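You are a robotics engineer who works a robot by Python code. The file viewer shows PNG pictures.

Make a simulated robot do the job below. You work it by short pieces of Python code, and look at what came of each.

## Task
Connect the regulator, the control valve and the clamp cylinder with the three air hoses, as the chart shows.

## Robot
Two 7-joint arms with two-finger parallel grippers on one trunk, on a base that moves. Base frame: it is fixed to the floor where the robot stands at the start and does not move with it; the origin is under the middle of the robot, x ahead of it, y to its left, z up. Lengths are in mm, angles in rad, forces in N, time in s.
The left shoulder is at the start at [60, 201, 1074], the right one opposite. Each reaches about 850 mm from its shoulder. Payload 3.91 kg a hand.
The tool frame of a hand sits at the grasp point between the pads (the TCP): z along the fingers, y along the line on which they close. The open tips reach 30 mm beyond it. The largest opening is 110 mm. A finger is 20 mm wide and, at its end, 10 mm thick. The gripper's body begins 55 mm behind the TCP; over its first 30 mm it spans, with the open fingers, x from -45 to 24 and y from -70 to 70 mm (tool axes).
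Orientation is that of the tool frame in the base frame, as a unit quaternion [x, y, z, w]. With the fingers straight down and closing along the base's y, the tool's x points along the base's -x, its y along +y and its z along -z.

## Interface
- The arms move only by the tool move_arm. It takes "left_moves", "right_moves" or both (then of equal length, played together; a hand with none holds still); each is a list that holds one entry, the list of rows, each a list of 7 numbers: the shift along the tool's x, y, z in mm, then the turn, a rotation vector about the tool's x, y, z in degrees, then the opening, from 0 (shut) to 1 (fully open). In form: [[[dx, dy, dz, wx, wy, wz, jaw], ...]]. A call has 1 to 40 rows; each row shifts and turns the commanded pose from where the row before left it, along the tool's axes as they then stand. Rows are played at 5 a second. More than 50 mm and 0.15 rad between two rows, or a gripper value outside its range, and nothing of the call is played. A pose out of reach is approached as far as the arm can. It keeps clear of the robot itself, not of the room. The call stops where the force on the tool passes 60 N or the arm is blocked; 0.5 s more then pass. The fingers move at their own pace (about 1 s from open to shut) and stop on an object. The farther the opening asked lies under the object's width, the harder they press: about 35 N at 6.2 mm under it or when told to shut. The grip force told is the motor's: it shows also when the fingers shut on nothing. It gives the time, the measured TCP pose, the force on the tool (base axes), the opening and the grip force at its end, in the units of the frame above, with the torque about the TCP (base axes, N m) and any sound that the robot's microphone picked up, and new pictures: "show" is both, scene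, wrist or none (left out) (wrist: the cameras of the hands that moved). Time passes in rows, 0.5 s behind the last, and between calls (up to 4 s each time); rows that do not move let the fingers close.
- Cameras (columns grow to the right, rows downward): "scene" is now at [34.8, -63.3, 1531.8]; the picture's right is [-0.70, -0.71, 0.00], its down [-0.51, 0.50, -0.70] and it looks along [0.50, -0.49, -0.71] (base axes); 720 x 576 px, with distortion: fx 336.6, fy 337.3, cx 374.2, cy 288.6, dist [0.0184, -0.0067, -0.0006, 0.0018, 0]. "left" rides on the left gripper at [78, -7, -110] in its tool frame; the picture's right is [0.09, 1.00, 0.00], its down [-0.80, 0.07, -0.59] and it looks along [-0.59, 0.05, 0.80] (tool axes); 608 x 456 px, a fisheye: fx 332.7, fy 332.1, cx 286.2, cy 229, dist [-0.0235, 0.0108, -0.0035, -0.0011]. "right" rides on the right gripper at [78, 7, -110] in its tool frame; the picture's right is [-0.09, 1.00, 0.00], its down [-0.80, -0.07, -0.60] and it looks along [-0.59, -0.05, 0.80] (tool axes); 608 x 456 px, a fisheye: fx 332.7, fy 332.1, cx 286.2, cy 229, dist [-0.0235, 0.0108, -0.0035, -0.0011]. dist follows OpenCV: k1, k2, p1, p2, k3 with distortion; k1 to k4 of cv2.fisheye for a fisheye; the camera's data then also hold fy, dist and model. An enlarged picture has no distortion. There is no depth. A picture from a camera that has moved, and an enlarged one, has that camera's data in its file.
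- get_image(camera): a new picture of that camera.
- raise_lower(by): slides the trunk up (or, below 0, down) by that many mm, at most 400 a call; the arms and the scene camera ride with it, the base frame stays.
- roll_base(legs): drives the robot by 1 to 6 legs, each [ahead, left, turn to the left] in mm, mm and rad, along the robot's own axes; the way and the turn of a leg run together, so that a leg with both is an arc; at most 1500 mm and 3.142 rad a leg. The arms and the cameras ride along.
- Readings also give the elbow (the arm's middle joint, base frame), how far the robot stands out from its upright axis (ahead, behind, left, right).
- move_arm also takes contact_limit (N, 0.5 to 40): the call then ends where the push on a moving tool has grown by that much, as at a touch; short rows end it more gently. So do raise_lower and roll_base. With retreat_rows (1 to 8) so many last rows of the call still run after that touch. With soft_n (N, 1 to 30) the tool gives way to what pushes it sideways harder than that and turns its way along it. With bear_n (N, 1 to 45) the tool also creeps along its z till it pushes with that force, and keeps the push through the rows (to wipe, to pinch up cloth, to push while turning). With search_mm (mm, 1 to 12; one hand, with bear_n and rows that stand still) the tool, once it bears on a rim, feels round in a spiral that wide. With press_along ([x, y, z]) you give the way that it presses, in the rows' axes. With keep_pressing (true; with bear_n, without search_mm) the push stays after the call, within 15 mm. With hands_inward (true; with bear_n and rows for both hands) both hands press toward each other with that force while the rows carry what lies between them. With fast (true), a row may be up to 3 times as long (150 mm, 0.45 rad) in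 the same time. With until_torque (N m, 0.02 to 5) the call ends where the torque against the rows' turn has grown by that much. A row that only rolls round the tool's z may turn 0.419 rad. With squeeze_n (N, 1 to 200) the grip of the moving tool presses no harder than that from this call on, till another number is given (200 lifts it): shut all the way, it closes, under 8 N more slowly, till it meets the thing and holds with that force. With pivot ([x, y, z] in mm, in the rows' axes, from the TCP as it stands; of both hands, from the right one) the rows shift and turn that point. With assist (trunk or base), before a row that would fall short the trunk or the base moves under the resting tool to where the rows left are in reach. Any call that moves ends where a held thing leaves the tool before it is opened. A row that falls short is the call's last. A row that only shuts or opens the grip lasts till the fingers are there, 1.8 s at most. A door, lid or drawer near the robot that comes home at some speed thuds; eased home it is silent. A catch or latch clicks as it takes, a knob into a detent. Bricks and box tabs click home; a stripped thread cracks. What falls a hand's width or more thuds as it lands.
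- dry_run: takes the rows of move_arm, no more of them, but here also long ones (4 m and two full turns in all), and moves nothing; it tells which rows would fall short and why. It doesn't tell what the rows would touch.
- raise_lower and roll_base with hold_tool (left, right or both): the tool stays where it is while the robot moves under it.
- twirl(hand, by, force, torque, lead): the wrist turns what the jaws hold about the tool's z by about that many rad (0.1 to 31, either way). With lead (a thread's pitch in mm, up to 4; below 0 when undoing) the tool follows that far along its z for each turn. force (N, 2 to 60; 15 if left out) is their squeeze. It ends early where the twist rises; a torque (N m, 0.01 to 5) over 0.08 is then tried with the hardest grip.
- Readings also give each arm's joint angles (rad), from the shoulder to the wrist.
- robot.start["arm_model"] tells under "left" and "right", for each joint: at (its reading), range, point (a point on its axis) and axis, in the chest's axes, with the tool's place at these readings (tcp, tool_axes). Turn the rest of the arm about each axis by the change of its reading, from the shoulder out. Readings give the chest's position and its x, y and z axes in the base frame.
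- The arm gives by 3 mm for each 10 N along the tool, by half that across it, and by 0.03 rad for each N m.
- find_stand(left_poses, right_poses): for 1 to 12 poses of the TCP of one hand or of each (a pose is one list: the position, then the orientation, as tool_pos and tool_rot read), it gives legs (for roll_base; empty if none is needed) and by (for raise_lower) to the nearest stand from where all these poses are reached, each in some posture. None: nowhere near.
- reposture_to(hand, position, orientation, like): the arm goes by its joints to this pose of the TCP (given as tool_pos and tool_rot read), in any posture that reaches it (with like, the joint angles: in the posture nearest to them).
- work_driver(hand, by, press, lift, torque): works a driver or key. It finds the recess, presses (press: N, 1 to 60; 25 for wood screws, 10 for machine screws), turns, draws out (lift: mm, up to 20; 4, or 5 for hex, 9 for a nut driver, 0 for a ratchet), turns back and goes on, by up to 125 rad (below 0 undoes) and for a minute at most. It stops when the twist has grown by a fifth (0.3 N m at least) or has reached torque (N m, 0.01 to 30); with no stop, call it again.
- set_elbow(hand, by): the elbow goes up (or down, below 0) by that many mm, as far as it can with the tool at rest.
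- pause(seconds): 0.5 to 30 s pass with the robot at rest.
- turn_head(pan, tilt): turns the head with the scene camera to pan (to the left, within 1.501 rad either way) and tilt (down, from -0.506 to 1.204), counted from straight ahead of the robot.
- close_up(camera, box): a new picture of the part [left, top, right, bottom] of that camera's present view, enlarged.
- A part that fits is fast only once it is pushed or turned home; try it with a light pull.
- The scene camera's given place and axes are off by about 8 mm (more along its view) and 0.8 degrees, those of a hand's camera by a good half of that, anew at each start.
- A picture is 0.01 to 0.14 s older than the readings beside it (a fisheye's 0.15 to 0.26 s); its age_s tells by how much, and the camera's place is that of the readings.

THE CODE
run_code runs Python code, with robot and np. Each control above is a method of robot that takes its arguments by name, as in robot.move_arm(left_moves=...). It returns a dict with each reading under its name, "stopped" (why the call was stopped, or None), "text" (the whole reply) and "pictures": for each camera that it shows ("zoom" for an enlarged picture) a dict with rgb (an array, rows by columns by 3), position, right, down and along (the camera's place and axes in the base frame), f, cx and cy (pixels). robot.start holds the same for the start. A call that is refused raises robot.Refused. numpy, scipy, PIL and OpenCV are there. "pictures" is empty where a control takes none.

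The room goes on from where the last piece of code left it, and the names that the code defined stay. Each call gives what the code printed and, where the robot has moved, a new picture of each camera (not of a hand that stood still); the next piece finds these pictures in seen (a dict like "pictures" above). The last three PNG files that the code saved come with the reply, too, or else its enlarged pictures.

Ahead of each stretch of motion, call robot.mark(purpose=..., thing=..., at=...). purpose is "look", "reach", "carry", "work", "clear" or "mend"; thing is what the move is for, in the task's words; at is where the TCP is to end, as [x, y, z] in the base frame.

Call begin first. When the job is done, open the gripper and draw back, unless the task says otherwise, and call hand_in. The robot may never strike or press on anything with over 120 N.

Request:
begin()

```text
The code runs in /workdir/runs/start0.
time: 0.0
left_tool_pos: [376.1, -37.9, 1191.5]
left_tool_rot: [0.0, 1.0, 0.0, 0.0]
left_contact_force: [-0.5, 1.1, -0.7]
left_torque: [0.02, 0.03, -0.01]
left_finger_gap: 109.9
left_gripper_force: 0.0
left_joint angles: [-0.855, 0.483, -0.058, 1.342, -0.215, 1.573, 0.827]
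left_elbow: [160.8, 194.4, 1398.7]
right_tool_pos: [277.4, -426.9, 1164.1]
right_tool_rot: [0.0, 1.0, 0.001, -0.001]
right_contact_force: [-0.3, 0.2, 0.3]
right_torque: [-0.02, -0.01, 0.05]
right_finger_gap: 110.1
right_gripper_force: 0.0
right_joint angles: [0.599, -0.208, 0.101, 1.7, -0.286, 1.48, -0.494]
right_elbow: [0.6, -278.2, 1397.6]
trunk travel left (down, up): [-518.0, 72.0]
robot x, y, heading: [-0.9, 1.0, -0.002]
stands out: [428.0, 287.0, 298.0, 497.0]
chest position: [1.0, -1.2, 1073.6]
chest axes: [[1.0, 0.0, -0.001], [0.0, 1.0, 0.0009], [0.001, -0.0009, 1.0]]
head pan, tilt: [-0.775, 0.789]
at 0 s; pictures: scene, right, left
```

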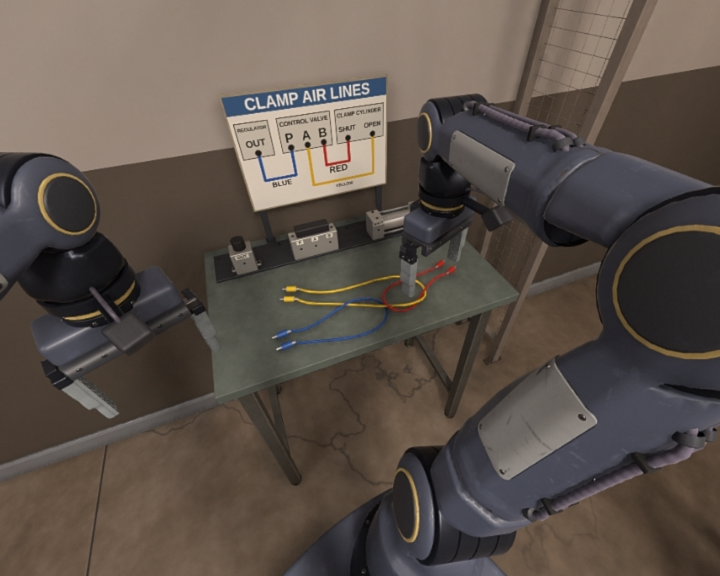

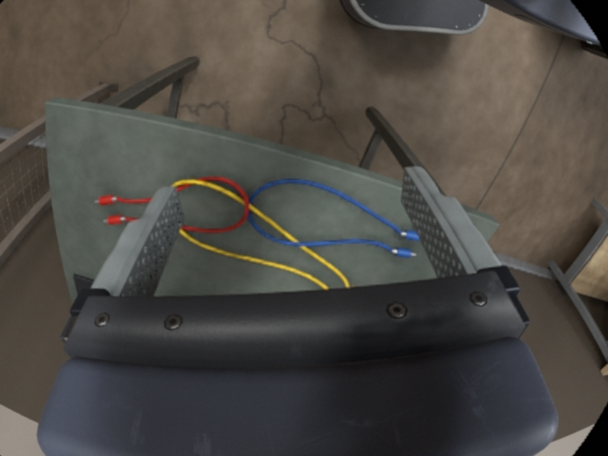

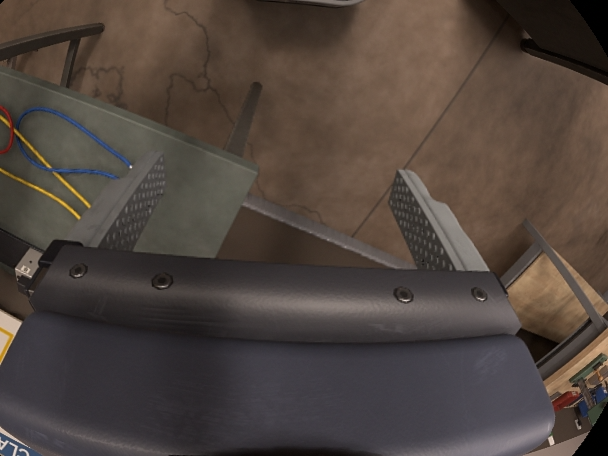

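```python
from PIL import Image
print(robot.start.keys())
print(robot.start['arm_model'])
for k,v in robot.start['pictures'].items():
    print(k,{a:b for a,b in v.items() if a!='rgb'})
def save(p,name):
    Image.fromarray(p['rgb']).save(name)
z1=robot.close_up(camera='scene',box=[210,65,410,225]); save(z1['pictures']['zoom'],'a.png')
z2=robot.close_up(camera='scene',box=[200,190,440,310]); save(z2['pictures']['zoom'],'b.png')
z3=robot.close_up(camera='scene',box=[250,240,480,370]); save(z3['pictures']['zoom'],'c.png')
print(z3['text'])
print({a:b for a,b in z3['pictures']['zoom'].items() if a!='rgb'})
```

```text
dict_keys(['stopped', 'text', 'time', 'left_tool_pos', 'left_tool_rot', 'left_contact_force', 'left_torque', 'left_finger_gap', 'left_gripper_force', 'left_joint angles', 'left_elbow', 'right_tool_pos', 'right_tool_rot', 'right_contact_force', 'right_torque', 'right_finger_gap', 'right_gripper_force', 'right_joint angles', 'right_elbow', 'trunk travel left (down, up)', 'robot x, y, heading', 'stands out', 'chest position', 'chest axes', 'head pan, tilt', 'pictures', 'arm_model'])
{'left': {'at': [-0.85573, 0.48293, -0.05847, 1.34216, -0.2145, 1.57219, 0.82711], 'range': [[-2.25147, 2.25147], [-1.46608, 2.05949], [-2.56563, 2.56563], [0.03491, 2.6529], [-2.86234, 2.86234], [-2.00713, 2.00713], [-3.00197, 3.00197]], 'point': [[59.1, 147.1, -151.0], [58.9, 202.4, 0.1], [89.7, 199.9, 96.7], [161.5, 194.0, 322.0], [229.1, 120.5, 322.4], [372.6, -35.7, 323.0], [372.7, -35.8, 253.0]], 'axis': [[-0.001, 0.3438, 0.9391], [0.7552, 0.6158, -0.2246], [-0.3036, 0.0248, -0.9525], [0.72, 0.6607, -0.2123], [-0.6766, 0.7363, -0.0032], [0.7364, 0.6766, 0.0006], [-0.0017, 0.001, 1.0]], 'slides': [False, False, False, False, False, False, False], 'tcp': [373.0, -35.9, 118.0], 'tool_axes':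 [[-1.0, 0.0006, -0.0017], [0.0006, 1.0, -0.001], [0.0017, -0.001, -1.0]]}, 'right': {'at': [0.59778, -0.207, 0.10158, 1.69995, -0.28641, 1.47969, -0.49445], 'range': [[-2.25147, 2.25147], [-1.46608, 2.05949], [-2.56563, 2.56563], [0.03491, 2.6529], [-2.86234, 2.86234], [-2.00713, 2.00713], [-3.00197, 3.00197]], 'point': [[59.1, -145.4, -150.8], [58.9, -200.4, 0.5], [41.6, -223.3, 97.7], [1.1, -276.8, 324.6], [88.7, -324.0, 315.7], [274.6, -424.3, 296.7], [274.7, -424.4, 226.7]], 'axis': [[0.001, 0.342, -0.9397], [0.5626, 0.7767, 0.2833], [-0.1709, -0.226, 0.959], [0.4777, 0.8323, 0.2813], [0.8766, -0.4728, -0.0896], [0.4747, 0.8801, -0.0002], [0.0011, -0.0008, -1.0]], 'slides': [False, False, False, False, False, False, False], 'tcp': [274.9, -424.5, 91.7], 'tool_axes': [[-1.0, 0.0002, -0.0011], [0.0002, 1.0, -0.0008], [0.0011, -0.0008, -1.0]]}}
scene {'position': array([  34.8,  -63.3, 1531.8]), 'right': array([-6.996e-01, -7.145e-01,  1.000e-04]), 'down': array([-0.508 ,  0.4973, -0.7032]), 'along': array([ 0.5025, -0.492 , -0.7109]), 'f': 336.6, 'cx': 374.2, 'cy': 288.6, 'fy': 337.3, 'dist': array([ 0.0184, -0.0067, -0.0006,  0.0018,  0.    ]), 'model': 'radial', 'age_s': 0.131}
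right {'position': array([ 200.5, -420.1, 1273.9]), 'right': array([0.0882, 0.9961, 0.0025]), 'down': array([ 0.8019, -0.0725,  0.593 ]), 'along': array([ 0.5909, -0.0503, -0.8051]), 'f': 332.7, 'cx': 286.2, 'cy': 229.0, 'fy': 332.1, 'dist': array([-0.0235,  0.0108, -0.0035, -0.0011]), 'model': 'fisheye', 'age_s': 0.222}
left {'position': array([ 297. ,  -44.4, 1300.7]), 'right': array([-0.0873,  0.9962,  0.0013]), 'down': array([0.8014, 0.0694, 0.594 ]), 'along': array([ 0.5916,  0.0528, -0.8045]), 'f': 332.7, 'cx': 286.2, 'cy': 229.0, 'fy': 332.1, 'dist': array([-0.0235,  0.0108, -0.0035, -0.0011]), 'model': 'fisheye', 'age_s': 0.167}
3.14 times; it has an f, cx and cy of its own
{'position': array([  34.8,  -63.3, 1531.8]), 'right': array([-6.996e-01, -7.145e-01,  1.000e-04]), 'down': array([-0.508 ,  0.4973, -0.7032]), 'along': array([ 0.5025, -0.492 , -0.7109]), 'f': 1055.6, 'cx': 389.2, 'cy': 238.0, 'age_s': 0.131}
at 0 s; pictures: a.png, b.png, c.png
```

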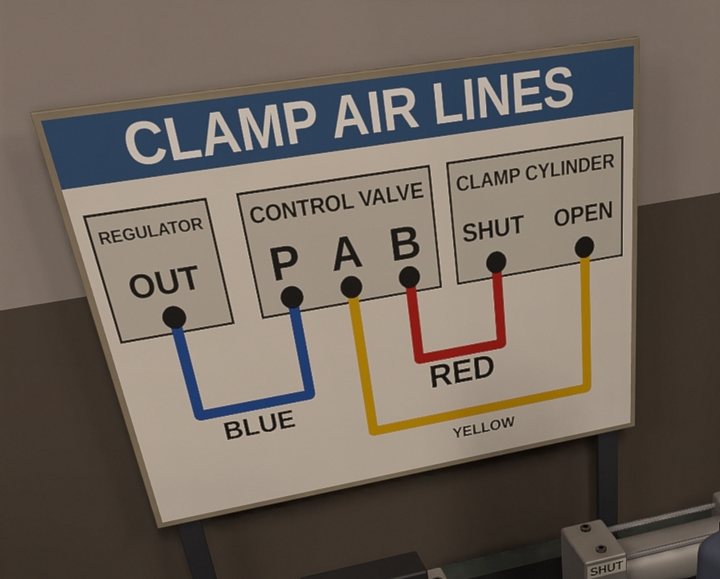

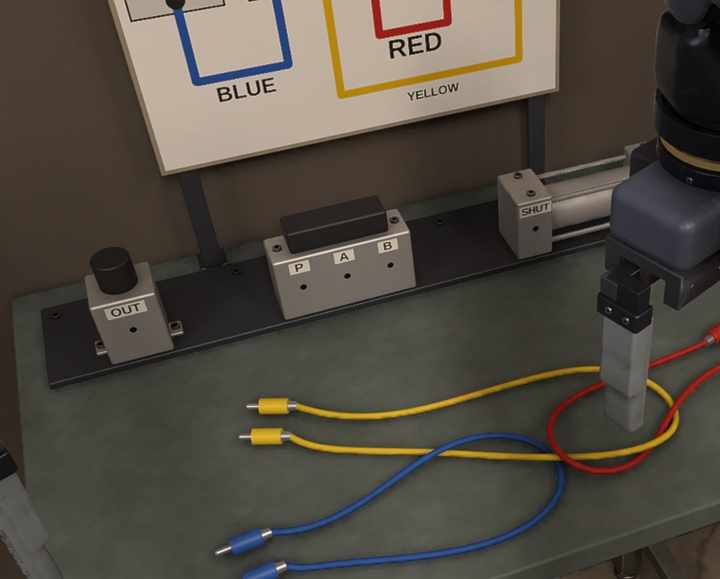

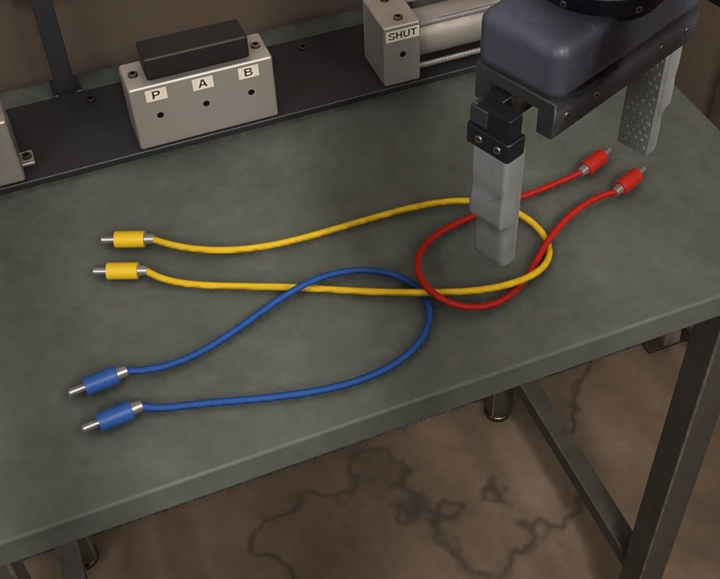

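```python
import cv2
from scipy.spatial.transform import Rotation as R
np.set_printoptions(precision=2,suppress=True,linewidth=160)
def ray(p,u,v):
    K=np.array([[p['f'],0,p['cx']],[0,p.get('fy',p['f']),p['cy']],[0,0,1.]])
    pt=np.array([[[u,v]]],float)
    if p.get('model')=='fisheye': x,y=cv2.fisheye.undistortPoints(pt,K,np.array(p['dist'],float))[0,0]
    elif p.get('model')=='radial': x,y=cv2.undistortPoints(pt,K,np.array(p['dist'],float))[0,0]
    else: x,y=(u-p['cx'])/p['f'],(v-p['cy'])/p.get('fy',p['f'])
    d=x*np.array(p['right'])+y*np.array(p['down'])+np.array(p['along'])
    return np.array(p['position'],float),d/np.linalg.norm(d)
def proj(p,X):
    X=np.atleast_2d(np.array(X,float))-p['position']
    c=np.stack([X@p['right'],X@p['down'],X@p['along']],1)
    K=np.array([[p['f'],0,p['cx']],[0,p.get('fy',p['f']),p['cy']],[0,0,1.]])
    if p.get('model')=='fisheye': o=cv2.fisheye.projectPoints(c[None],np.zeros(3),np.zeros(3),K,np.array(p['dist'],float))[0]
    else: o=cv2.projectPoints(c,np.zeros(3),np.zeros(3),K,np.array(p.get('dist',np.zeros(5)),float))[0]
    return o.reshape(-1,2).squeeze()
def onz(p,u,v,z):
    o,d=ray(p,u,v); return o+d*(z-o[2])/d[2]
def tri(*rs):
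    A=np.zeros((3,3));b=np.zeros(3)
    for o,d in rs:
        M=np.eye(3)-np.outer(d,d);A+=M;b+=M@o
    X=np.linalg.solve(A,b)
    return X,[float(np.linalg.norm(np.cross(X-o,d))) for o,d in rs]
def zoom(cam,box,name=None):
    p=robot.close_up(camera=cam,box=[int(b) for b in box])['pictures']['zoom']
    if name: save(p,name)
    return p
S0=robot.start['pictures']
zr1=zoom('right',[80,160,270,270],'a.png')
zr2=zoom('right',[240,160,440,300],'b.png')
zs4=zoom('scene',[360,245,470,335],'c.png')
```

```text
at 0 s; pictures: a.png, b.png, c.png
```

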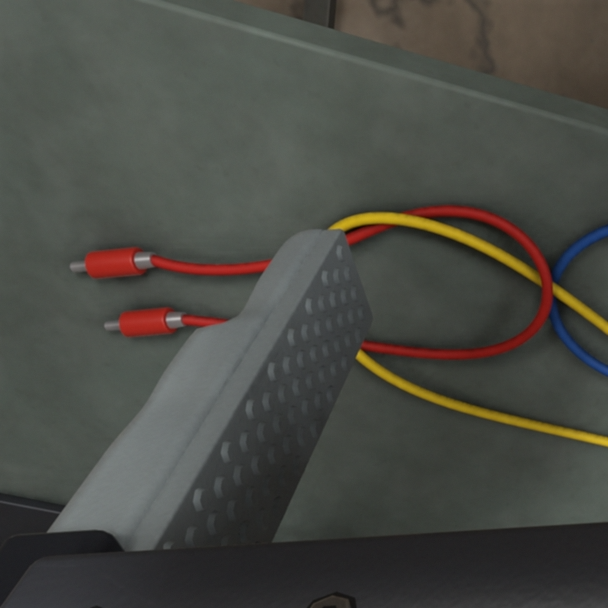

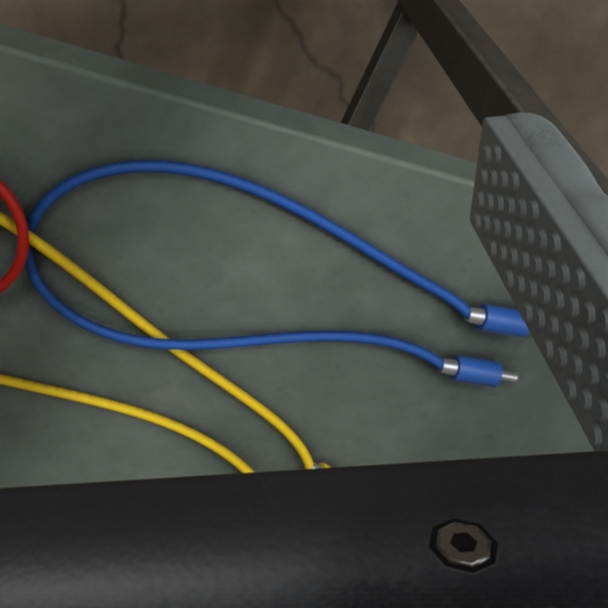

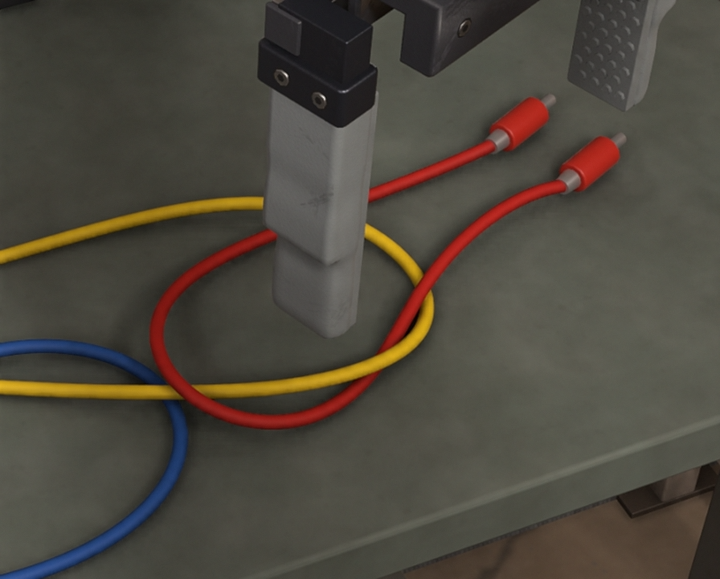

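```python
zc=z3['pictures']['zoom']; zb=z2['pictures']['zoom']
for nm,a,b in [('redA tip',ray(zs4,553,98),ray(zr1,105,326)),('redB tip',ray(zs4,624,137),ray(zr1,70,267)),
  ('redA mid',ray(zs4,520,123),ray(zr1,144,322)),('redB mid',ray(zs4,590,163),ray(zr1,112,263)),
  ('blue1 tip',ray(zc,69,392),ray(zr2,518,378)),('blue1 mid',ray(zc,100,380),ray(zr2,479,372)),('blue2 ferr',ray(zc,137,407),ray(zr2,477,316))]:
    print(nm,*tri(a,b))
zl1=zoom('left',[0,80,160,240],'a.png')
zs5=zoom('scene',[265,270,345,360],'b.png')
zs6=zoom('scene',[220,205,350,290],'c.png')
```

```text
redA tip [ 399.45 -681.1   946.19] [5.752213239466354, 5.7522132394665375]
redB tip [ 370.04 -688.28  939.57] [7.6537827568821575, 7.653782756882366]
redA mid [ 409.61 -675.74  929.21] [5.694549625584857, 5.69454962558513]
redB mid [ 378.71 -681.46  923.45] [7.287099127539737, 7.287099127539807]
blue1 tip [ 564.29 -230.23  869.19] [6.126243828642052, 6.126243828641628]
blue1 mid [ 556.36 -253.55  870.53] [6.225782906010327, 6.2257829060103065]
blue2 ferr [ 516.28 -259.57  869.27] [6.675663439967055, 6.675663439966939]
at 0 s; pictures: a.png, b.png, c.png
```

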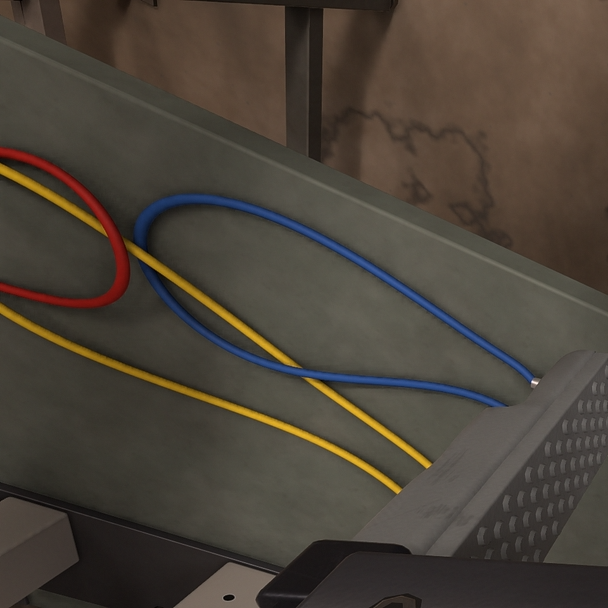

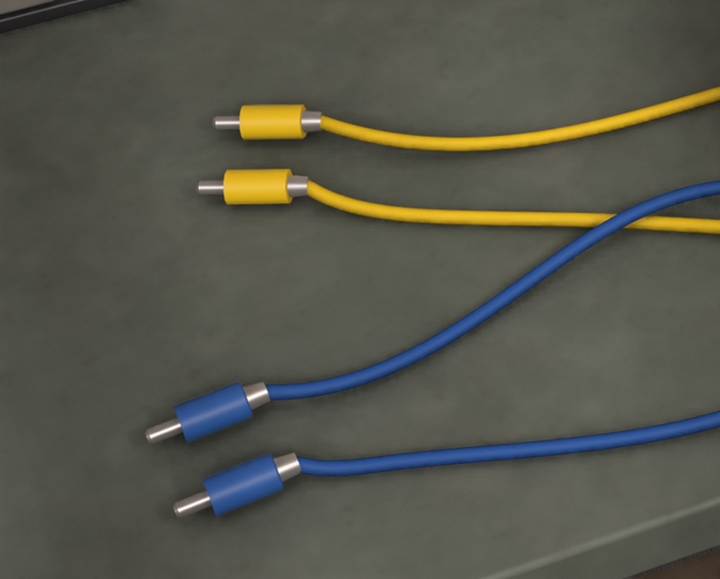

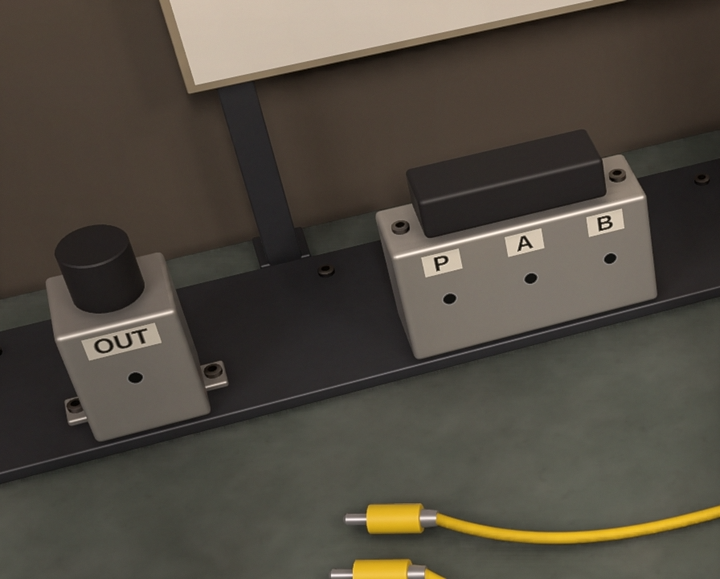

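```python
print('blue2 ferr',*tri(ray(zs5,288,466),ray(zr2,477,316),ray(zl1,539,384)))
print('blue2 ferr LR',*tri(ray(zr2,477,316),ray(zl1,539,384)))
print('cross1',*tri(ray(zs5,620,220),ray(zr2,168,344),ray(zl1,300,372)))
print('cross1 LR',*tri(ray(zr2,168,344),ray(zl1,300,372)))
print('cross2',*tri(ray(zs4,167,391),ray(zr2,30,240),ray(zl1,142,256)))
print('cross2 LR',*tri(ray(zr2,30,240),ray(zl1,142,256)))
a=zoom('scene',[195,375,255,425]); b=zoom('left',[230,145,280,195]); c=zoom('right',[470,195,520,245])
d=zoom('scene',[485,270,545,320]); e=zoom('right',[25,80,75,130])
def cat(ps,name,h=None):
    ims=[p['rgb'] if isinstance(p,dict) else p for p in ps]
    H=max(i.shape[0] for i in ims)
    Image.fromarray(np.hstack([np.pad(i,((0,H-i.shape[0]),(0,0),(0,0))) for i in ims])).save(name)
    print([i.shape for i in ims])
cat([a,b,c],'a.png');cat([d,e],'b.png')
```

```text
blue2 ferr [ 515.98 -260.02  870.56] [7.132186890282094, 6.09196625124526, 1.1620276604730153]
blue2 ferr LR [ 517.83 -260.5   874.15] [2.4595351525855316, 2.459535152585407]
cross1 [ 521.19 -427.77  870.9 ] [5.969552547586473, 5.180785519807375, 0.8586492581091639]
cross1 LR [ 523.23 -427.47  873.25] [2.1781088785026643, 2.1781088785025653]
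cross2 [ 446.34 -495.44  870.52] [8.583070013137112, 6.227043861789451, 2.610775334897047]
cross2 LR [ 449.52 -492.93  873.33] [1.7962695909218802, 1.7962695909220372]
[(579, 720, 3), (608, 608, 3), (608, 608, 3)]
[(579, 720, 3), (608, 608, 3)]
at 0 s; pictures: a.png, b.png
```

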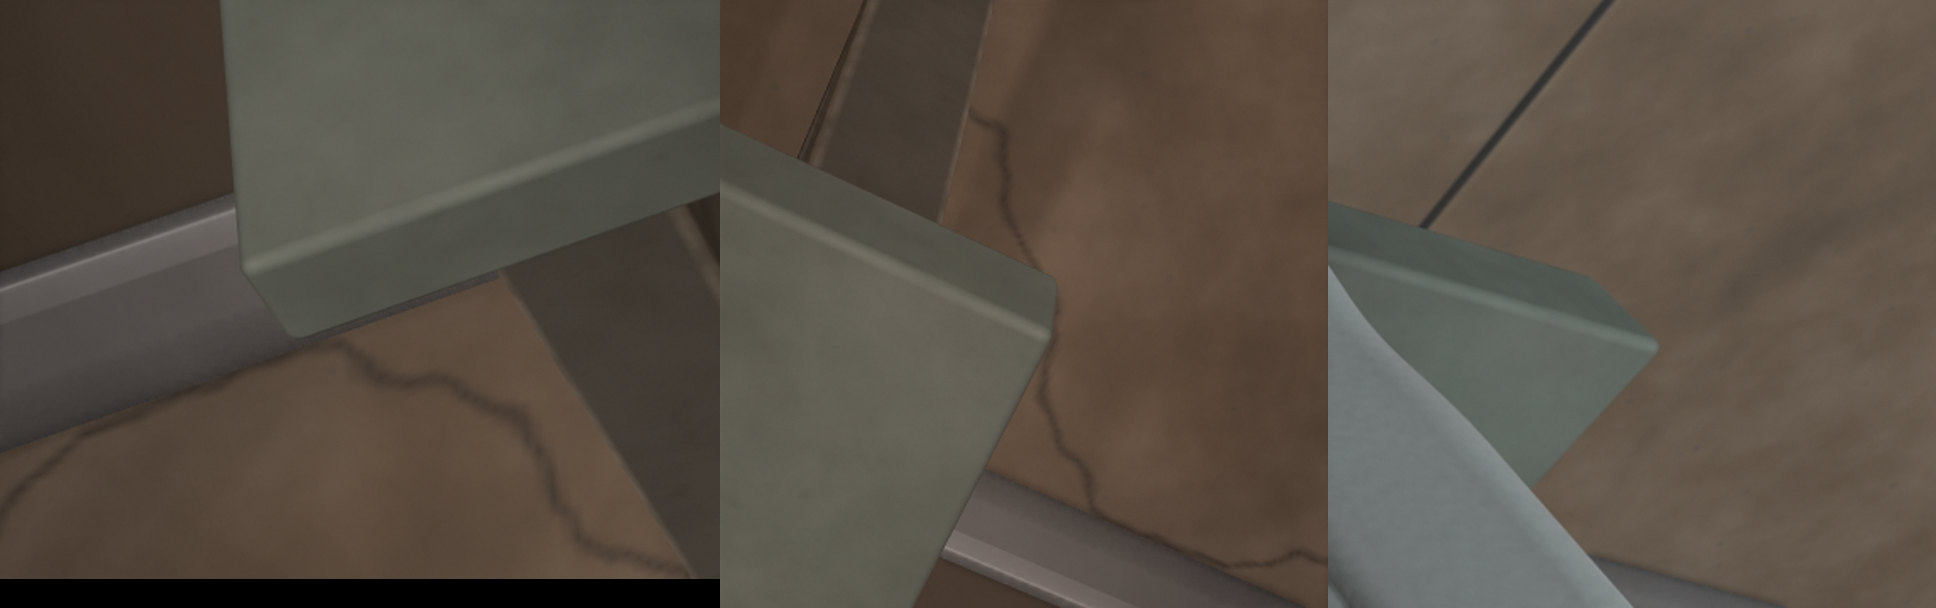

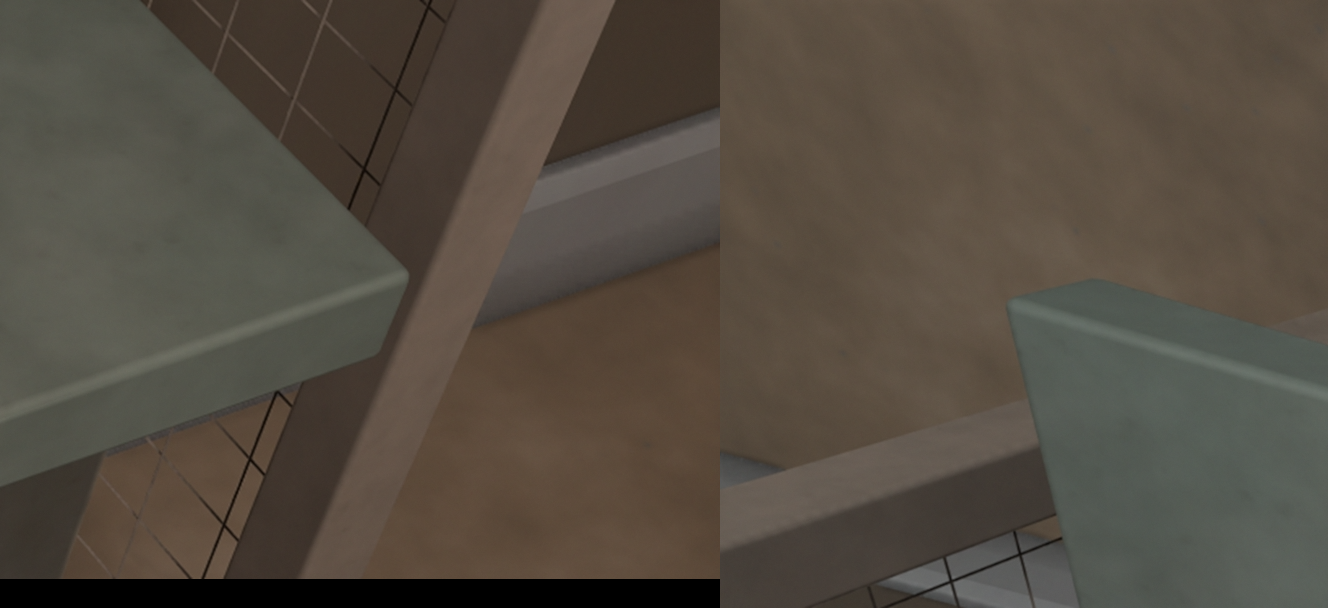

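```python
CL=tri(ray(a,250,270),ray(b,1045-720,336),ray(c,1653-1328,347));print(CL)
print(tri(ray(b,1045-720,336),ray(c,1653-1328,347)))
ZT=864
print(onz(d,403,274,ZT),onz(e,1014-720,304,ZT))
print(onz(a,250,270,ZT),onz(b,325,336,ZT),onz(c,325,347,ZT))
print('far left corner',onz(zb,13,297,ZT))
print('plate front',onz(zs6,0,483,ZT),onz(zs6,719,293,ZT))
def topview(p,z,org,ang,xr,yr,s=1.0):
    # image up = table forward
    f=np.array([np.cos(ang),np.sin(ang),0]);l=np.array([-np.sin(ang),np.cos(ang),0])
    xs=np.arange(xr[1],xr[0],-1/s);ys=np.arange(yr[1],yr[0],-1/s)
    X,Y=np.meshgrid(xs,ys,indexing='ij')
    P=np.array([org[0],org[1],z])+X[...,None]*f+Y[...,None]*l
    uv=proj(p,P.reshape(-1,3)).reshape(len(xs),len(ys),2).astype(np.float32)
    return cv2.remap(p['rgb'],uv[...,0],uv[...,1],cv2.INTER_CUBIC)
```

```text
(array([523.87, -63.37, 856.57]), [8.89620139665253, 3.7140499826892808, 6.807761741653691])
(array([523.82, -67.24, 863.96]), [2.331419505260401, 2.331419505260644])
[ 216.38 -794.21  864.  ] [ 237.54 -779.25  864.  ]
[508.94 -59.3  864.  ] [521.27 -66.57 864.  ] [526.61 -66.98 864.  ]
far left corner [ 989.3  -257.45  864.  ]
plate front [ 830.13 -229.63  864.  ] [ 688.98 -595.8   864.  ]
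at 0 s; pictures: none, as the robot has not moved
```

```python
ANG=-0.378; ORG=np.array([381.,-423.,0])
F=np.array([np.cos(ANG),np.sin(ANG),0]);L=np.array([-np.sin(ANG),np.cos(ANG),0]);U=np.array([0,0,1.])
def T(X): X=np.array(X)-ORG; return np.array([X@F,X@L,X[2]])
def W(u,v,z): return ORG+u*F+v*L+z*U
def grid(im,xr,yr,s):
    im=im.copy()
    for x in range(int(np.ceil(xr[0]/100))*100,xr[1],100):
        r=int((xr[1]-x)*s);cv2.line(im,(0,r),(im.shape[1],r),(255,255,255),1);cv2.putText(im,str(x),(2,r-2),0,0.5,(255,255,255))
    for y in range(int(np.ceil(yr[0]/100))*100,yr[1],100):
        c_=int((yr[1]-y)*s);cv2.line(im,(c_,0),(c_,im.shape[0]),(255,255,255),1);cv2.putText(im,str(y),(c_+2,14),0,0.5,(255,255,255))
    return im
xr=(-40,540);yr=(-440,440)
Image.fromarray(grid(topview(S0['scene'],870,ORG,ANG,xr,yr,1.4),xr,yr,1.4)).save('a.png')
Image.fromarray(grid(topview(S0['right'],870,ORG,ANG,xr,yr,1.4),xr,yr,1.4)).save('b.png')
# port estimates: intersect with the vertical face
vb1=T(onz(zs6,418,359,870));vb2=T(onz(zs6,657,297,870));rb1=T(onz(zs6,98,441,870));rb2=T(onz(zs6,210,412,870))
print(vb1,vb2,rb1,rb2, T(onz(zb,520,258,870)),T(onz(zb,552,252,870)))
def onu(p,u,v,uu):
    o,d=ray(p,u,v); return o+d*(uu-(o-ORG)@F)/(d@F)
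uu=vb1[0]
for n,px in [('OUT',(135,377)),('P',(449,298)),('A',(530,278)),('B',(610,258))]: print(n,T(onu(zs6,*px,uu)))
print('SHUT',T(onu(zb,535,228,uu)))
print('valve top',T(onu(zs6,395,259,uu)),'reg top',T(onu(zs6,59,339,uu)))
for n,p1,p2,p3,p4,p5 in [('Y1',(213,123),(241,122),(304,121),(321,122),None),('Y2',(198,187),(224,187),(291,186),(307,186),None),('B1',(146,437),(181,424),(249,400),(268,392),None),('B2',(174,510),(210,497),(279,472),(298,463),None)]:
    q=[T(onz(zs5,*p,872)) for p in (p1,p2,p3,p4)];print(n,q,[round(float(np.linalg.norm(q[i+1]-q[i])),1) for i in range(3)])
```

```text
[352.09 125.83 870.  ] [352.91 -11.17 870.  ] [351.89 294.48 870.  ] [352.2  237.18 870.  ] [ 354.91 -129.63  870.  ] [ 351.37 -165.67  870.  ]
OUT [352.09 266.57 904.39]
P [352.09 103.11 905.18]
A [352.09  58.5  905.15]
B [352.09  13.35 905.28]
SHUT [ 352.09 -145.62  906.41]
valve top [352.09 126.45 938.08] reg top [352.09 294.01 938.42]
Y1 [array([243.52, 188.79, 872.  ]), array([239.49, 177.61, 872.  ]), array([229.66, 152.61, 872.  ]), array([226.26, 146.05, 872.  ])] [11.9, 26.9, 7.4]
Y2 [array([208.7 , 202.35, 872.  ]), array([204.53, 192.38, 872.  ]), array([194.33, 166.57, 872.  ]), array([191.76, 160.44, 872.  ])] [10.8, 27.8, 6.7]
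B1 [array([ 88.79, 246.4 , 872.  ]), array([ 89.74, 233.12, 872.  ]), array([ 91.02, 207.07, 872.  ]), array([ 91.99, 199.55, 872.  ])] [13.3, 26.1, 7.6]
B2 [array([ 52.09, 243.17, 872.  ]), array([ 52.68, 229.92, 872.  ]), array([ 53.88, 204.14, 872.  ]), array([ 55.15, 196.73, 872.  ])] [13.3, 25.8, 7.5]
at 0 s; pictures: a.png, b.png
```

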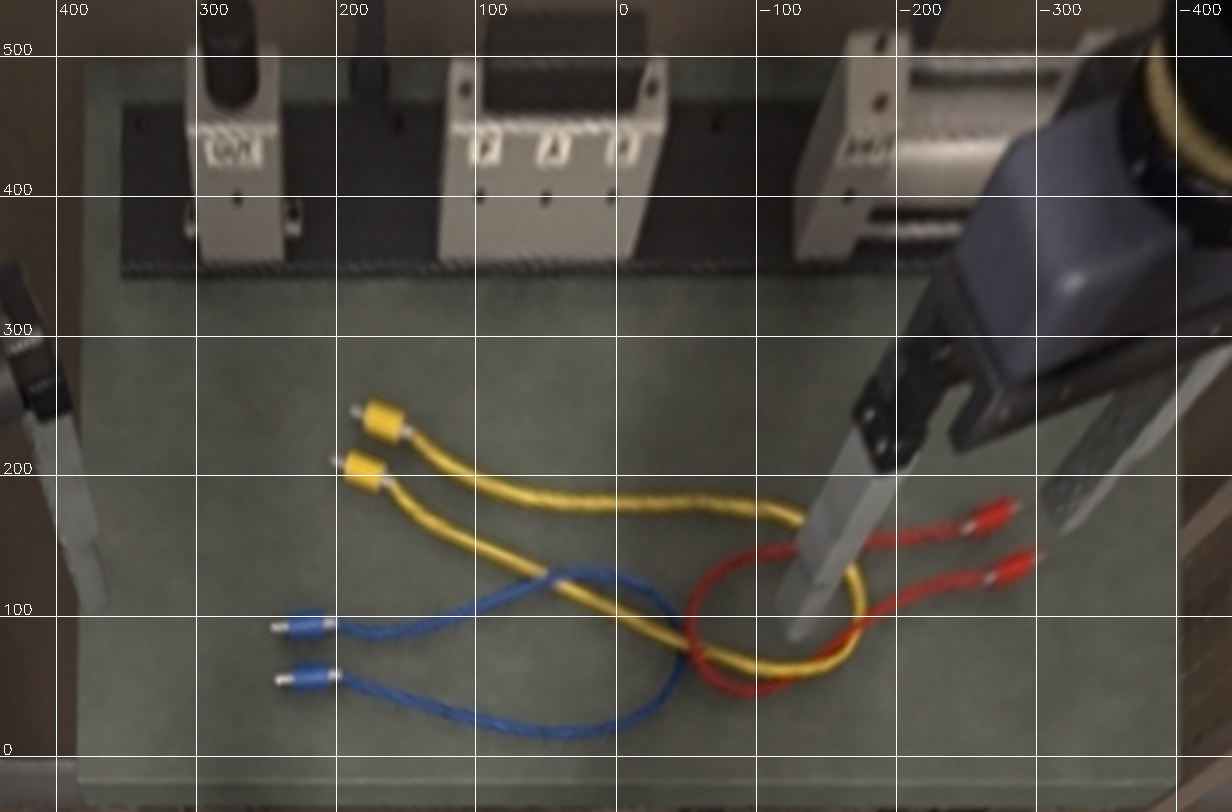

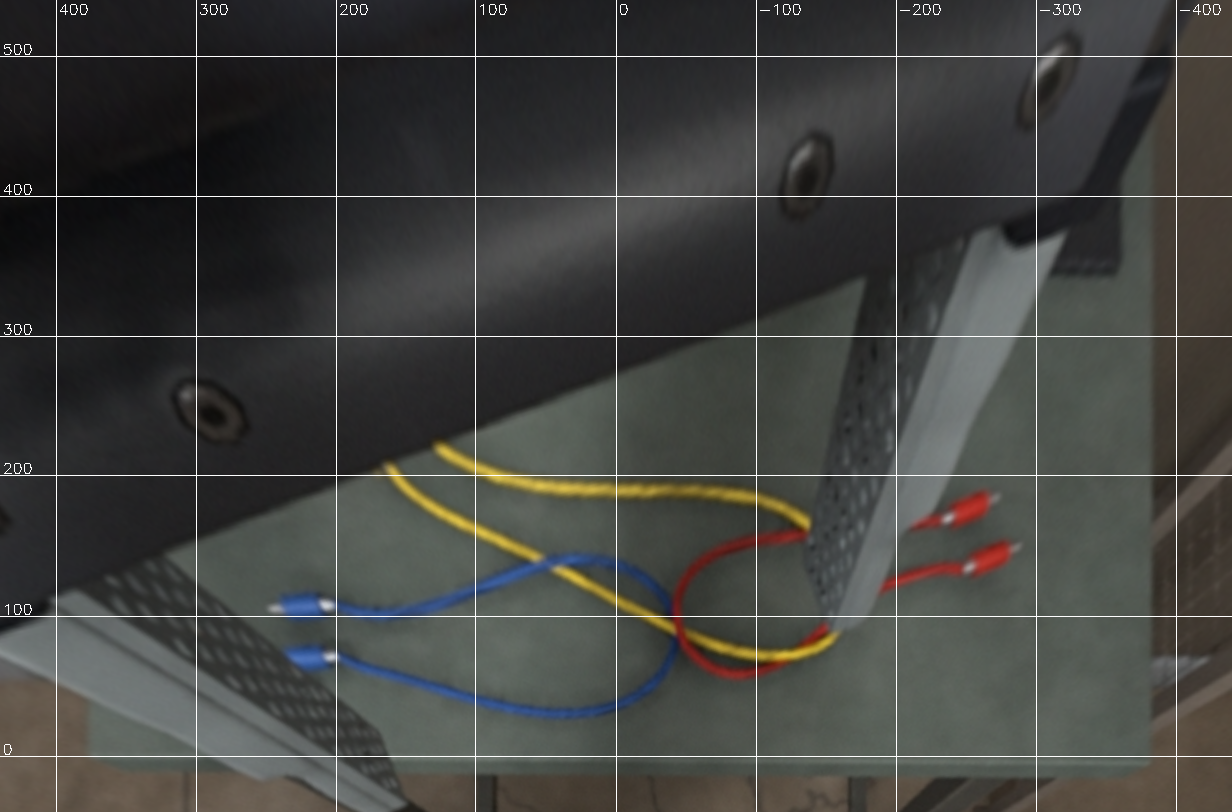

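```python
sc=S0['scene']
for n,px in [('leg FL',(296,484)),('leg FR',(450,417)),('fence foot',(491,361)),('leg BL',(280,381)),('base',(385,490)),('base2',(330,525)),('base3',(285,575))]:
    X=onz(sc,*px,0);print(n,X,T(X))
for zz in (100,200,300):
    print(zz,[onz(S0['right'],*px,zz) for px in [(345,12),(370,28),(420,34),(470,33),(487,15)]])
    print(zz,[onz(S0['left'],*px,zz) for px in [(300,6),(345,7),(362,1)]])
def Rt(yaw,pitch=0):
    # tool pointing down, -x along table heading + yaw
    return R.from_euler('z',ANG+yaw)*R.from_euler('y',-pitch)*R.from_quat([0,1,0,0])
def pose(u,v,z,yaw): return list(W(u,v,z))+list(Rt(np.radians(yaw)).as_quat())
lp=[pose(95,220,896,90),pose(60,217,896,90),pose(205,180,896,68),pose(345,267,930,0),pose(345,103,930,0),pose(345,58,930,0)]
rp=[pose(240,165,896,68),pose(175,-260,896,-65),pose(138,-275,896,-65),pose(345,13,930,0),pose(345,-146,930,0),pose(345,-290,930,0)]
r=robot.find_stand(left_poses=lp,right_poses=rp);print(r['text'])
zoom('scene',[200,330,520,576],'a.png');zoom('right',[290,0,560,130],'b.png');zoom('scene',[440,0,720,380],'c.png')
```

```text
leg FL [ 544.74 -117.32    0.  ] [ 39.36 344.53   0.  ]
leg FR [ 274.59 -789.34    0.  ] [  36.3  -379.75    0.  ]
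fence foot [  305.49 -1187.99     0.  ] [ 212.15 -738.85    0.  ]
leg BL [ 983.   -327.84    0.  ] [524.38 310.61   0.  ]
base [ 277.31 -360.24    0.  ] [-119.53   20.07    0.  ]
base2 [ 341.5  -129.11    0.  ] [-145.18  258.56    0.  ]
base3 [339.56  72.77   0.  ] [-221.49  445.48    0.  ]
100 [array([ 181.78, -218.39,  100.  ]), array([ 239.85, -134.28,  100.  ]), array([253.58,  51.09, 100.  ]), array([228.25, 260.08, 100.  ]), array([143.99, 336.71, 100.  ])]
100 [array([242.69,  -0.9 , 100.  ]), array([225.08, 151.79, 100.  ]), array([191.79, 207.75, 100.  ])]
200 [array([ 183.37, -235.58,  200.  ]), array([ 236.5 , -158.63,  200.  ]), array([249.06,  10.95, 200.  ]), array([225.89, 202.13, 200.  ]), array([148.8 , 272.24, 200.  ])]
200 [array([247.22,  -4.52, 200.  ]), array([231.07, 135.45, 200.  ]), array([200.56, 186.75, 200.  ])]
300 [array([ 184.97, -252.76,  300.  ]), array([ 233.15, -182.98,  300.  ]), array([244.53, -29.19, 300.  ]), array([223.52, 144.19, 300.  ]), array([153.61, 207.77, 300.  ])]
300 [array([251.74,  -8.15, 300.  ]), array([237.06, 119.11, 300.  ]), array([209.32, 165.75, 300.  ])]
legs: [[225.0, -450.0, 0.0]]
by: -200.0
at 0 s; pictures: scene, a.png, b.png, c.png
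```

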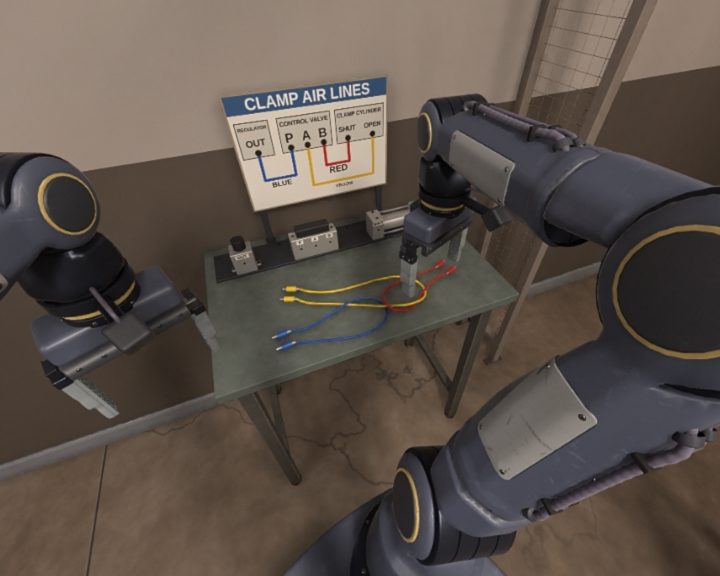

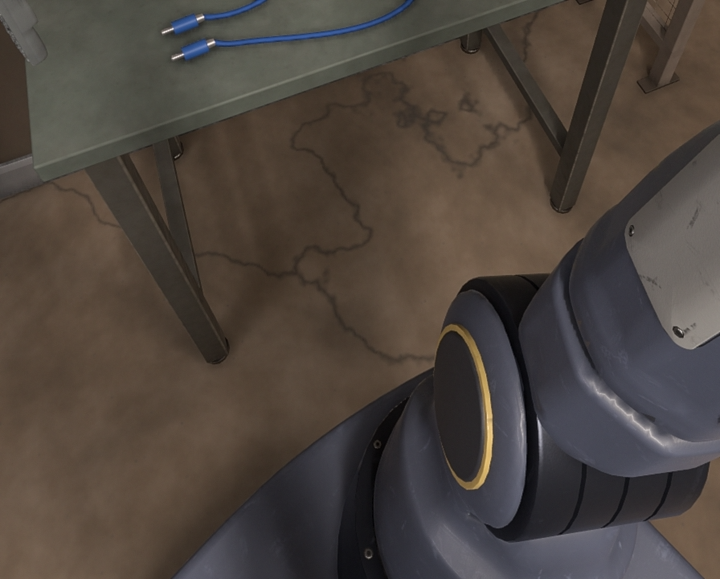

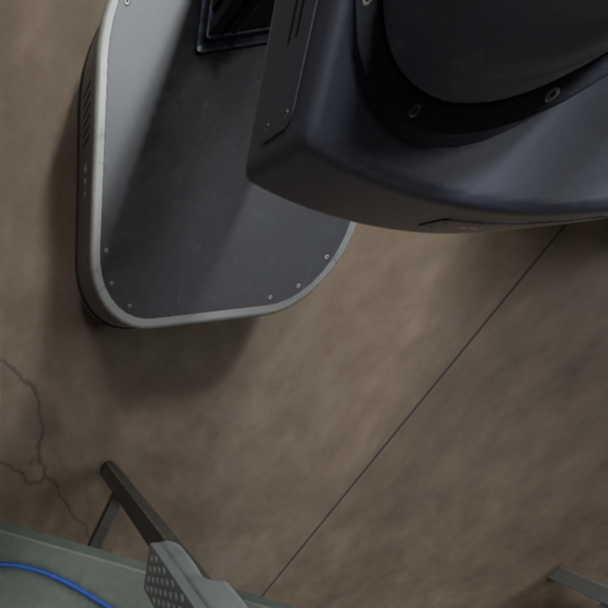

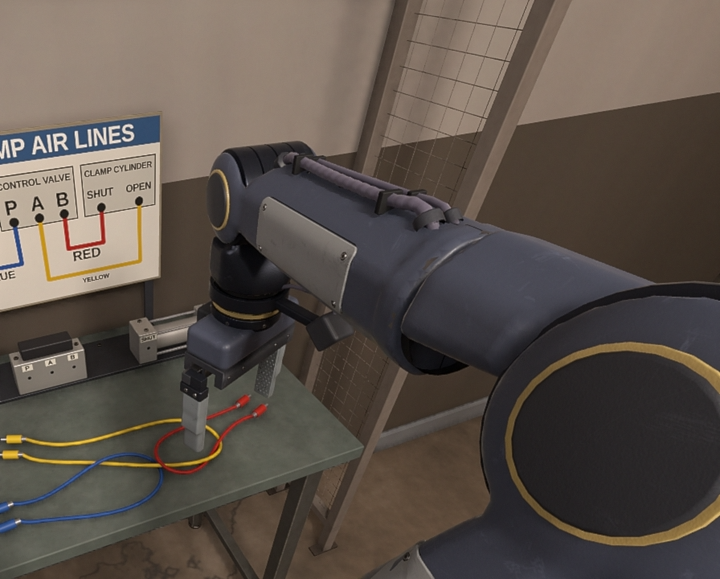

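```python
from scipy.optimize import least_squares
AM=robot.start['arm_model']
def fk(hand,q,allp=False):
    m=AM[hand];Rm=np.eye(3);t=np.zeros(3);pts=[]
    for i in range(7):
        p=np.array(m['point'][i]);a_=np.array(m['axis'][i]);a_=a_/np.linalg.norm(a_)
        pts.append(Rm@p+t)
        Ri=R.from_rotvec(a_*(q[i]-m['at'][i])).as_matrix()
        t=t+Rm@(p-Ri@p);Rm=Rm@Ri
    P=Rm@np.array(m['tcp'])+t;Ro=Rm@np.array(m['tool_axes']).T
    return (P,Ro,pts) if allp else (P,Ro)
def ik(hand,P,Ro,q0,w=0.3):
    lo,hi=np.array(AM[hand]['range']).T
    q0=np.clip(q0,lo+0.02,hi-0.02)
    def f(q):
        p,r_=fk(hand,q)
        return np.r_[p-P,200*R.from_matrix(r_@Ro.T).as_rotvec(),w*(q-q0)]
    s=least_squares(f,q0,bounds=(lo+0.01,hi-0.01))
    return s.x,np.linalg.norm(s.fun[:6])
for h in ('left','right'):
    m=AM[h];p=np.array(m['point']);print(np.linalg.norm(p[3]-p[1]),np.linalg.norm(p[5]-p[3]))
for ur,vr,dz in [(-260,0,0),(-230,0,0)]:
    C=W(ur,vr,1073.6+dz);Rc=R.from_euler('z',ANG).as_matrix()
    print('stand',ur,vr,dz)
    for h,ps in (('left',lp),('right',rp)):
        for p in ps:
            P=Rc.T@(np.array(p[:3])-C);Ro=Rc.T@R.from_quat(p[3:]).as_matrix()
            q,e_=ik(h,P,Ro,np.array(AM[h]['at']))
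            print(h,T(p[:3]),q,round(e_,1),fk(h,q,True)[2][3])
zb_=zoom('right',[290,0,560,130])
for zz in (800,900,1000): print([onz(zb_,*px,zz) for px in [(248,178),(450,233),(600,222)]])
```

```text
337.9599532489019 311.9716333258522
337.96243874134893 311.98863761361565
stand -260 0 0
left [ 95. 220. 896.] [-0.59  0.57 -0.74  2.19  0.04  0.49  1.47] 0.0 [209.16 205.72 302.81]
left [ 60. 217. 896.] [-0.67  0.52 -0.8   2.31  0.03  0.43  1.48] 0.0 [190.94 205.51 311.19]
left [205. 180. 896.] [-0.43  0.74 -0.49  1.79 -0.04  0.69  1.28] 0.0 [266.1  198.01 267.07]
left [345. 267. 930.] [ 0.01  0.9  -0.12  1.11 -0.28  1.12  0.04] 0.0 [323.76 277.43 196.19]
left [345. 103. 930.] [-0.26  1.02 -0.1   1.08 -0.28  1.14  0.33] 0.0 [336.99 195.04 192.03]
left [345.  58. 930.] [-0.32  1.07 -0.09  1.02 -0.28  1.17  0.4 ] 0.0 [340.51 169.22 184.01]
right [240. 165. 896.] [-0.58  1.29  0.21  0.98 -0.52  1.17 -0.25] 0.0 [330.62 -66.53 150.25]
right [ 175. -260.  896.] [ 2.24 -1.38  1.57  1.98  1.22  1.1   0.11] 28.6 [265.19  22.36 149.06]
right [ 138. -275.  896.] [-0.13  0.51 -0.38  2.01 -0.29  0.6   1.17] 0.0 [ 222.22 -281.12  285.13]
right [345.  13. 930.] [-0.37  1.18  0.03  0.87 -0.37  1.25  0.53] 0.0 [ 349.84 -137.02  160.27]
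right [ 345. -146.  930.] [-0.12  0.97  0.03  1.11 -0.41  1.14  0.32] 0.0 [ 335.67 -235.48  191.2 ]
right [ 345. -290.  930.] [ 0.13  0.89  0.04  1.09 -0.41  1.15  0.06] 0.0 [ 319.95 -305.81  187.45]
stand -230 0 0
left [ 95. 220. 896.] [-0.65  0.52 -0.79  2.29  0.03  0.44  1.48] 0.0 [193.55 207.43 310.04]
left [ 60. 217. 896.] [-0.73  0.48 -0.86  2.41  0.03  0.38  1.48] 0.0 [175.33 206.79 317.34]
left [205. 180. 896.] [-0.48  0.69 -0.52  1.9  -0.05  0.64  1.29] 0.0 [250.65 198.64 278.38]
left [345. 267. 930.] [-0.    0.82 -0.13  1.27 -0.29  1.05  0.05] 0.0 [305.21 281.77 217.49]
left [345. 103. 930.] [-0.28  0.94 -0.11  1.24 -0.29  1.06  0.37] 0.0 [320.79 200.64 213.73]
left [345.  58. 930.] [-0.35  0.99 -0.1   1.19 -0.29  1.09  0.44] 0.0 [324.94 175.07 206.74]
right [240. 165. 896.] [-0.59  1.23  0.23  1.12 -0.54  1.1  -0.17] 0.0 [322.97 -71.88 167.61]
right [ 175. -260.  896.] [-0.18  0.54 -0.39  2.   -0.27  0.6   1.2 ] 0.0 [ 228.28 -270.79  284.33]
right [ 138. -275.  896.] [-0.14  0.45 -0.4   2.12 -0.33  0.55  1.2 ] 0.0 [ 204.92 -285.26  293.22]
right [345.  13. 930.] [-0.39  1.1   0.03  1.06 -0.37  1.16  0.59] 0.0 [ 336.38 -145.39  185.34]
right [ 345. -146.  930.] [-0.12  0.89  0.03  1.28 -0.42  1.07  0.36] 0.0 [ 319.36 -243.58  211.44]
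right [ 345. -290.  930.] [ 0.14  0.81  0.04  1.25 -0.43  1.08  0.08] 0.0 [ 300.52 -313.33  208.05]
[array([ 126.64, -209.79,  800.  ]), array([174.6 , -30.71, 800.  ]), array([178.56,  90.62, 800.  ])]
[array([ 142.22, -254.17,  900.  ]), array([ 180.06, -112.88,  900.  ]), array([183.19, -17.15, 900.  ])]
[array([ 157.81, -298.55, 1000.  ]), array([ 185.53, -195.05, 1000.  ]), array([ 187.82, -124.92, 1000.  ])]
at 0 s; pictures: 021_zoom.png
```

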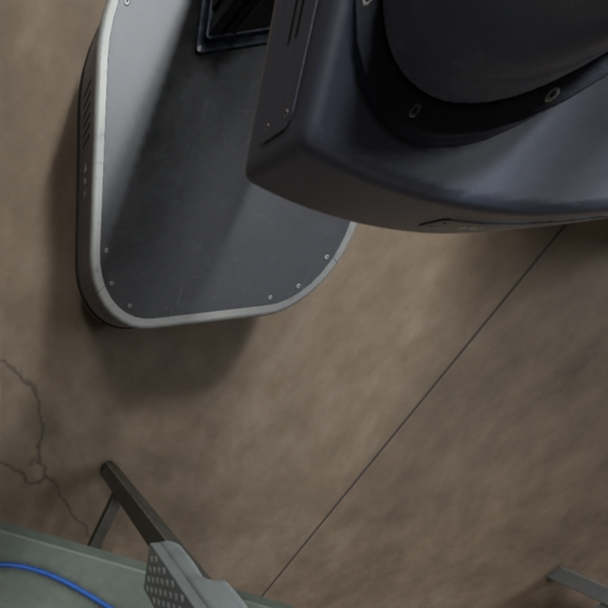

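```python
tg=W(-255,10,0)[:2]-np.array([-0.9,1.0]);th=ANG+0.002
V=np.array([[np.sin(th)/th,-(1-np.cos(th))/th],[(1-np.cos(th))/th,np.sin(th)/th]])
leg=np.linalg.solve(V,tg);print(leg)
robot.mark(purpose='reach',thing='air hoses on the table',at=[float(x) for x in W(22,-417,1164)])
r=robot.roll_base(legs=[[float(leg[0]),float(leg[1]),float(th)]]);print(r['text'])
S1=r['pictures']['scene'];save(S1,'a.png')
r=robot.turn_head(pan=-0.05,tilt=0.95);print(r['text'])
st=r
```

```text
[ 207.11 -288.87]
time: 2.6
left_tool_pos: [481.7, -496.7, 1190.3]
left_tool_rot: [0.188, 0.982, 0.001, -0.001]
left_contact_force: [-0.7, 0.2, 0.4]
left_torque: [0.06, 0.03, 0.0]
left_finger_gap: 109.9
left_gripper_force: 0.1
left_joint angles: [-0.855, 0.485, -0.059, 1.34, -0.215, 1.574, 0.827]
left_elbow: [368.6, -204.5, 1395.4]
right_tool_pos: [247.9, -822.4, 1164.3]
right_tool_rot: [0.189, 0.982, 0.0, 0.0]
right_contact_force: [-0.2, -0.4, 0.0]
right_torque: [0.02, 0.02, 0.01]
right_finger_gap: 110.1
right_gripper_force: 0.0
right_joint angles: [0.599, -0.208, 0.101, 1.7, -0.286, 1.482, -0.494]
right_elbow: [48.4, -582.2, 1397.6]
trunk travel left (down, up): [-518.0, 72.0]
robot x, y, heading: [146.6, -320.7, -0.379]
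stands out: [429.0, 287.0, 298.0, 497.0]
chest position: [147.8, -325.4, 1073.6]
chest axes: [[0.9295, -0.3689, -0.0012], [0.3689, 0.9295, 0.0012], [0.0007, -0.0015, 1.0]]
head pan, tilt: [-0.775, 0.789]
time: 4.1
left_tool_pos: [481.4, -497.8, 1191.7]
left_tool_rot: [0.188, 0.982, 0.001, -0.001]
left_contact_force: [0.6, 0.2, 0.3]
left_torque: [-0.01, 0.02, -0.01]
left_finger_gap: 109.9
left_gripper_force: 0.1
left_joint angles: [-0.855, 0.483, -0.059, 1.34, -0.215, 1.573, 0.827]
left_elbow: [368.6, -204.5, 1395.4]
right_tool_pos: [247.2, -820.5, 1164.2]
right_tool_rot: [0.189, 0.982, 0.0, 0.0]
right_contact_force: [0.0, -0.1, 0.6]
right_torque: [-0.04, 0.03, 0.02]
right_finger_gap: 110.1
right_gripper_force: 0.1
right_joint angles: [0.597, -0.208, 0.101, 1.7, -0.286, 1.482, -0.494]
right_elbow: [48.4, -582.2, 1397.6]
trunk travel left (down, up): [-518.0, 72.0]
robot x, y, heading: [146.5, -320.6, -0.379]
stands out: [429.0, 287.0, 298.0, 496.0]
chest position: [147.7, -325.0, 1073.6]
chest axes: [[0.9295, -0.3687, -0.001], [0.3687, 0.9295, 0.0009], [0.0006, -0.0012, 1.0]]
head pan, tilt: [-0.051, 0.948]
at 4 s; pictures: scene, right, left, a.png
```

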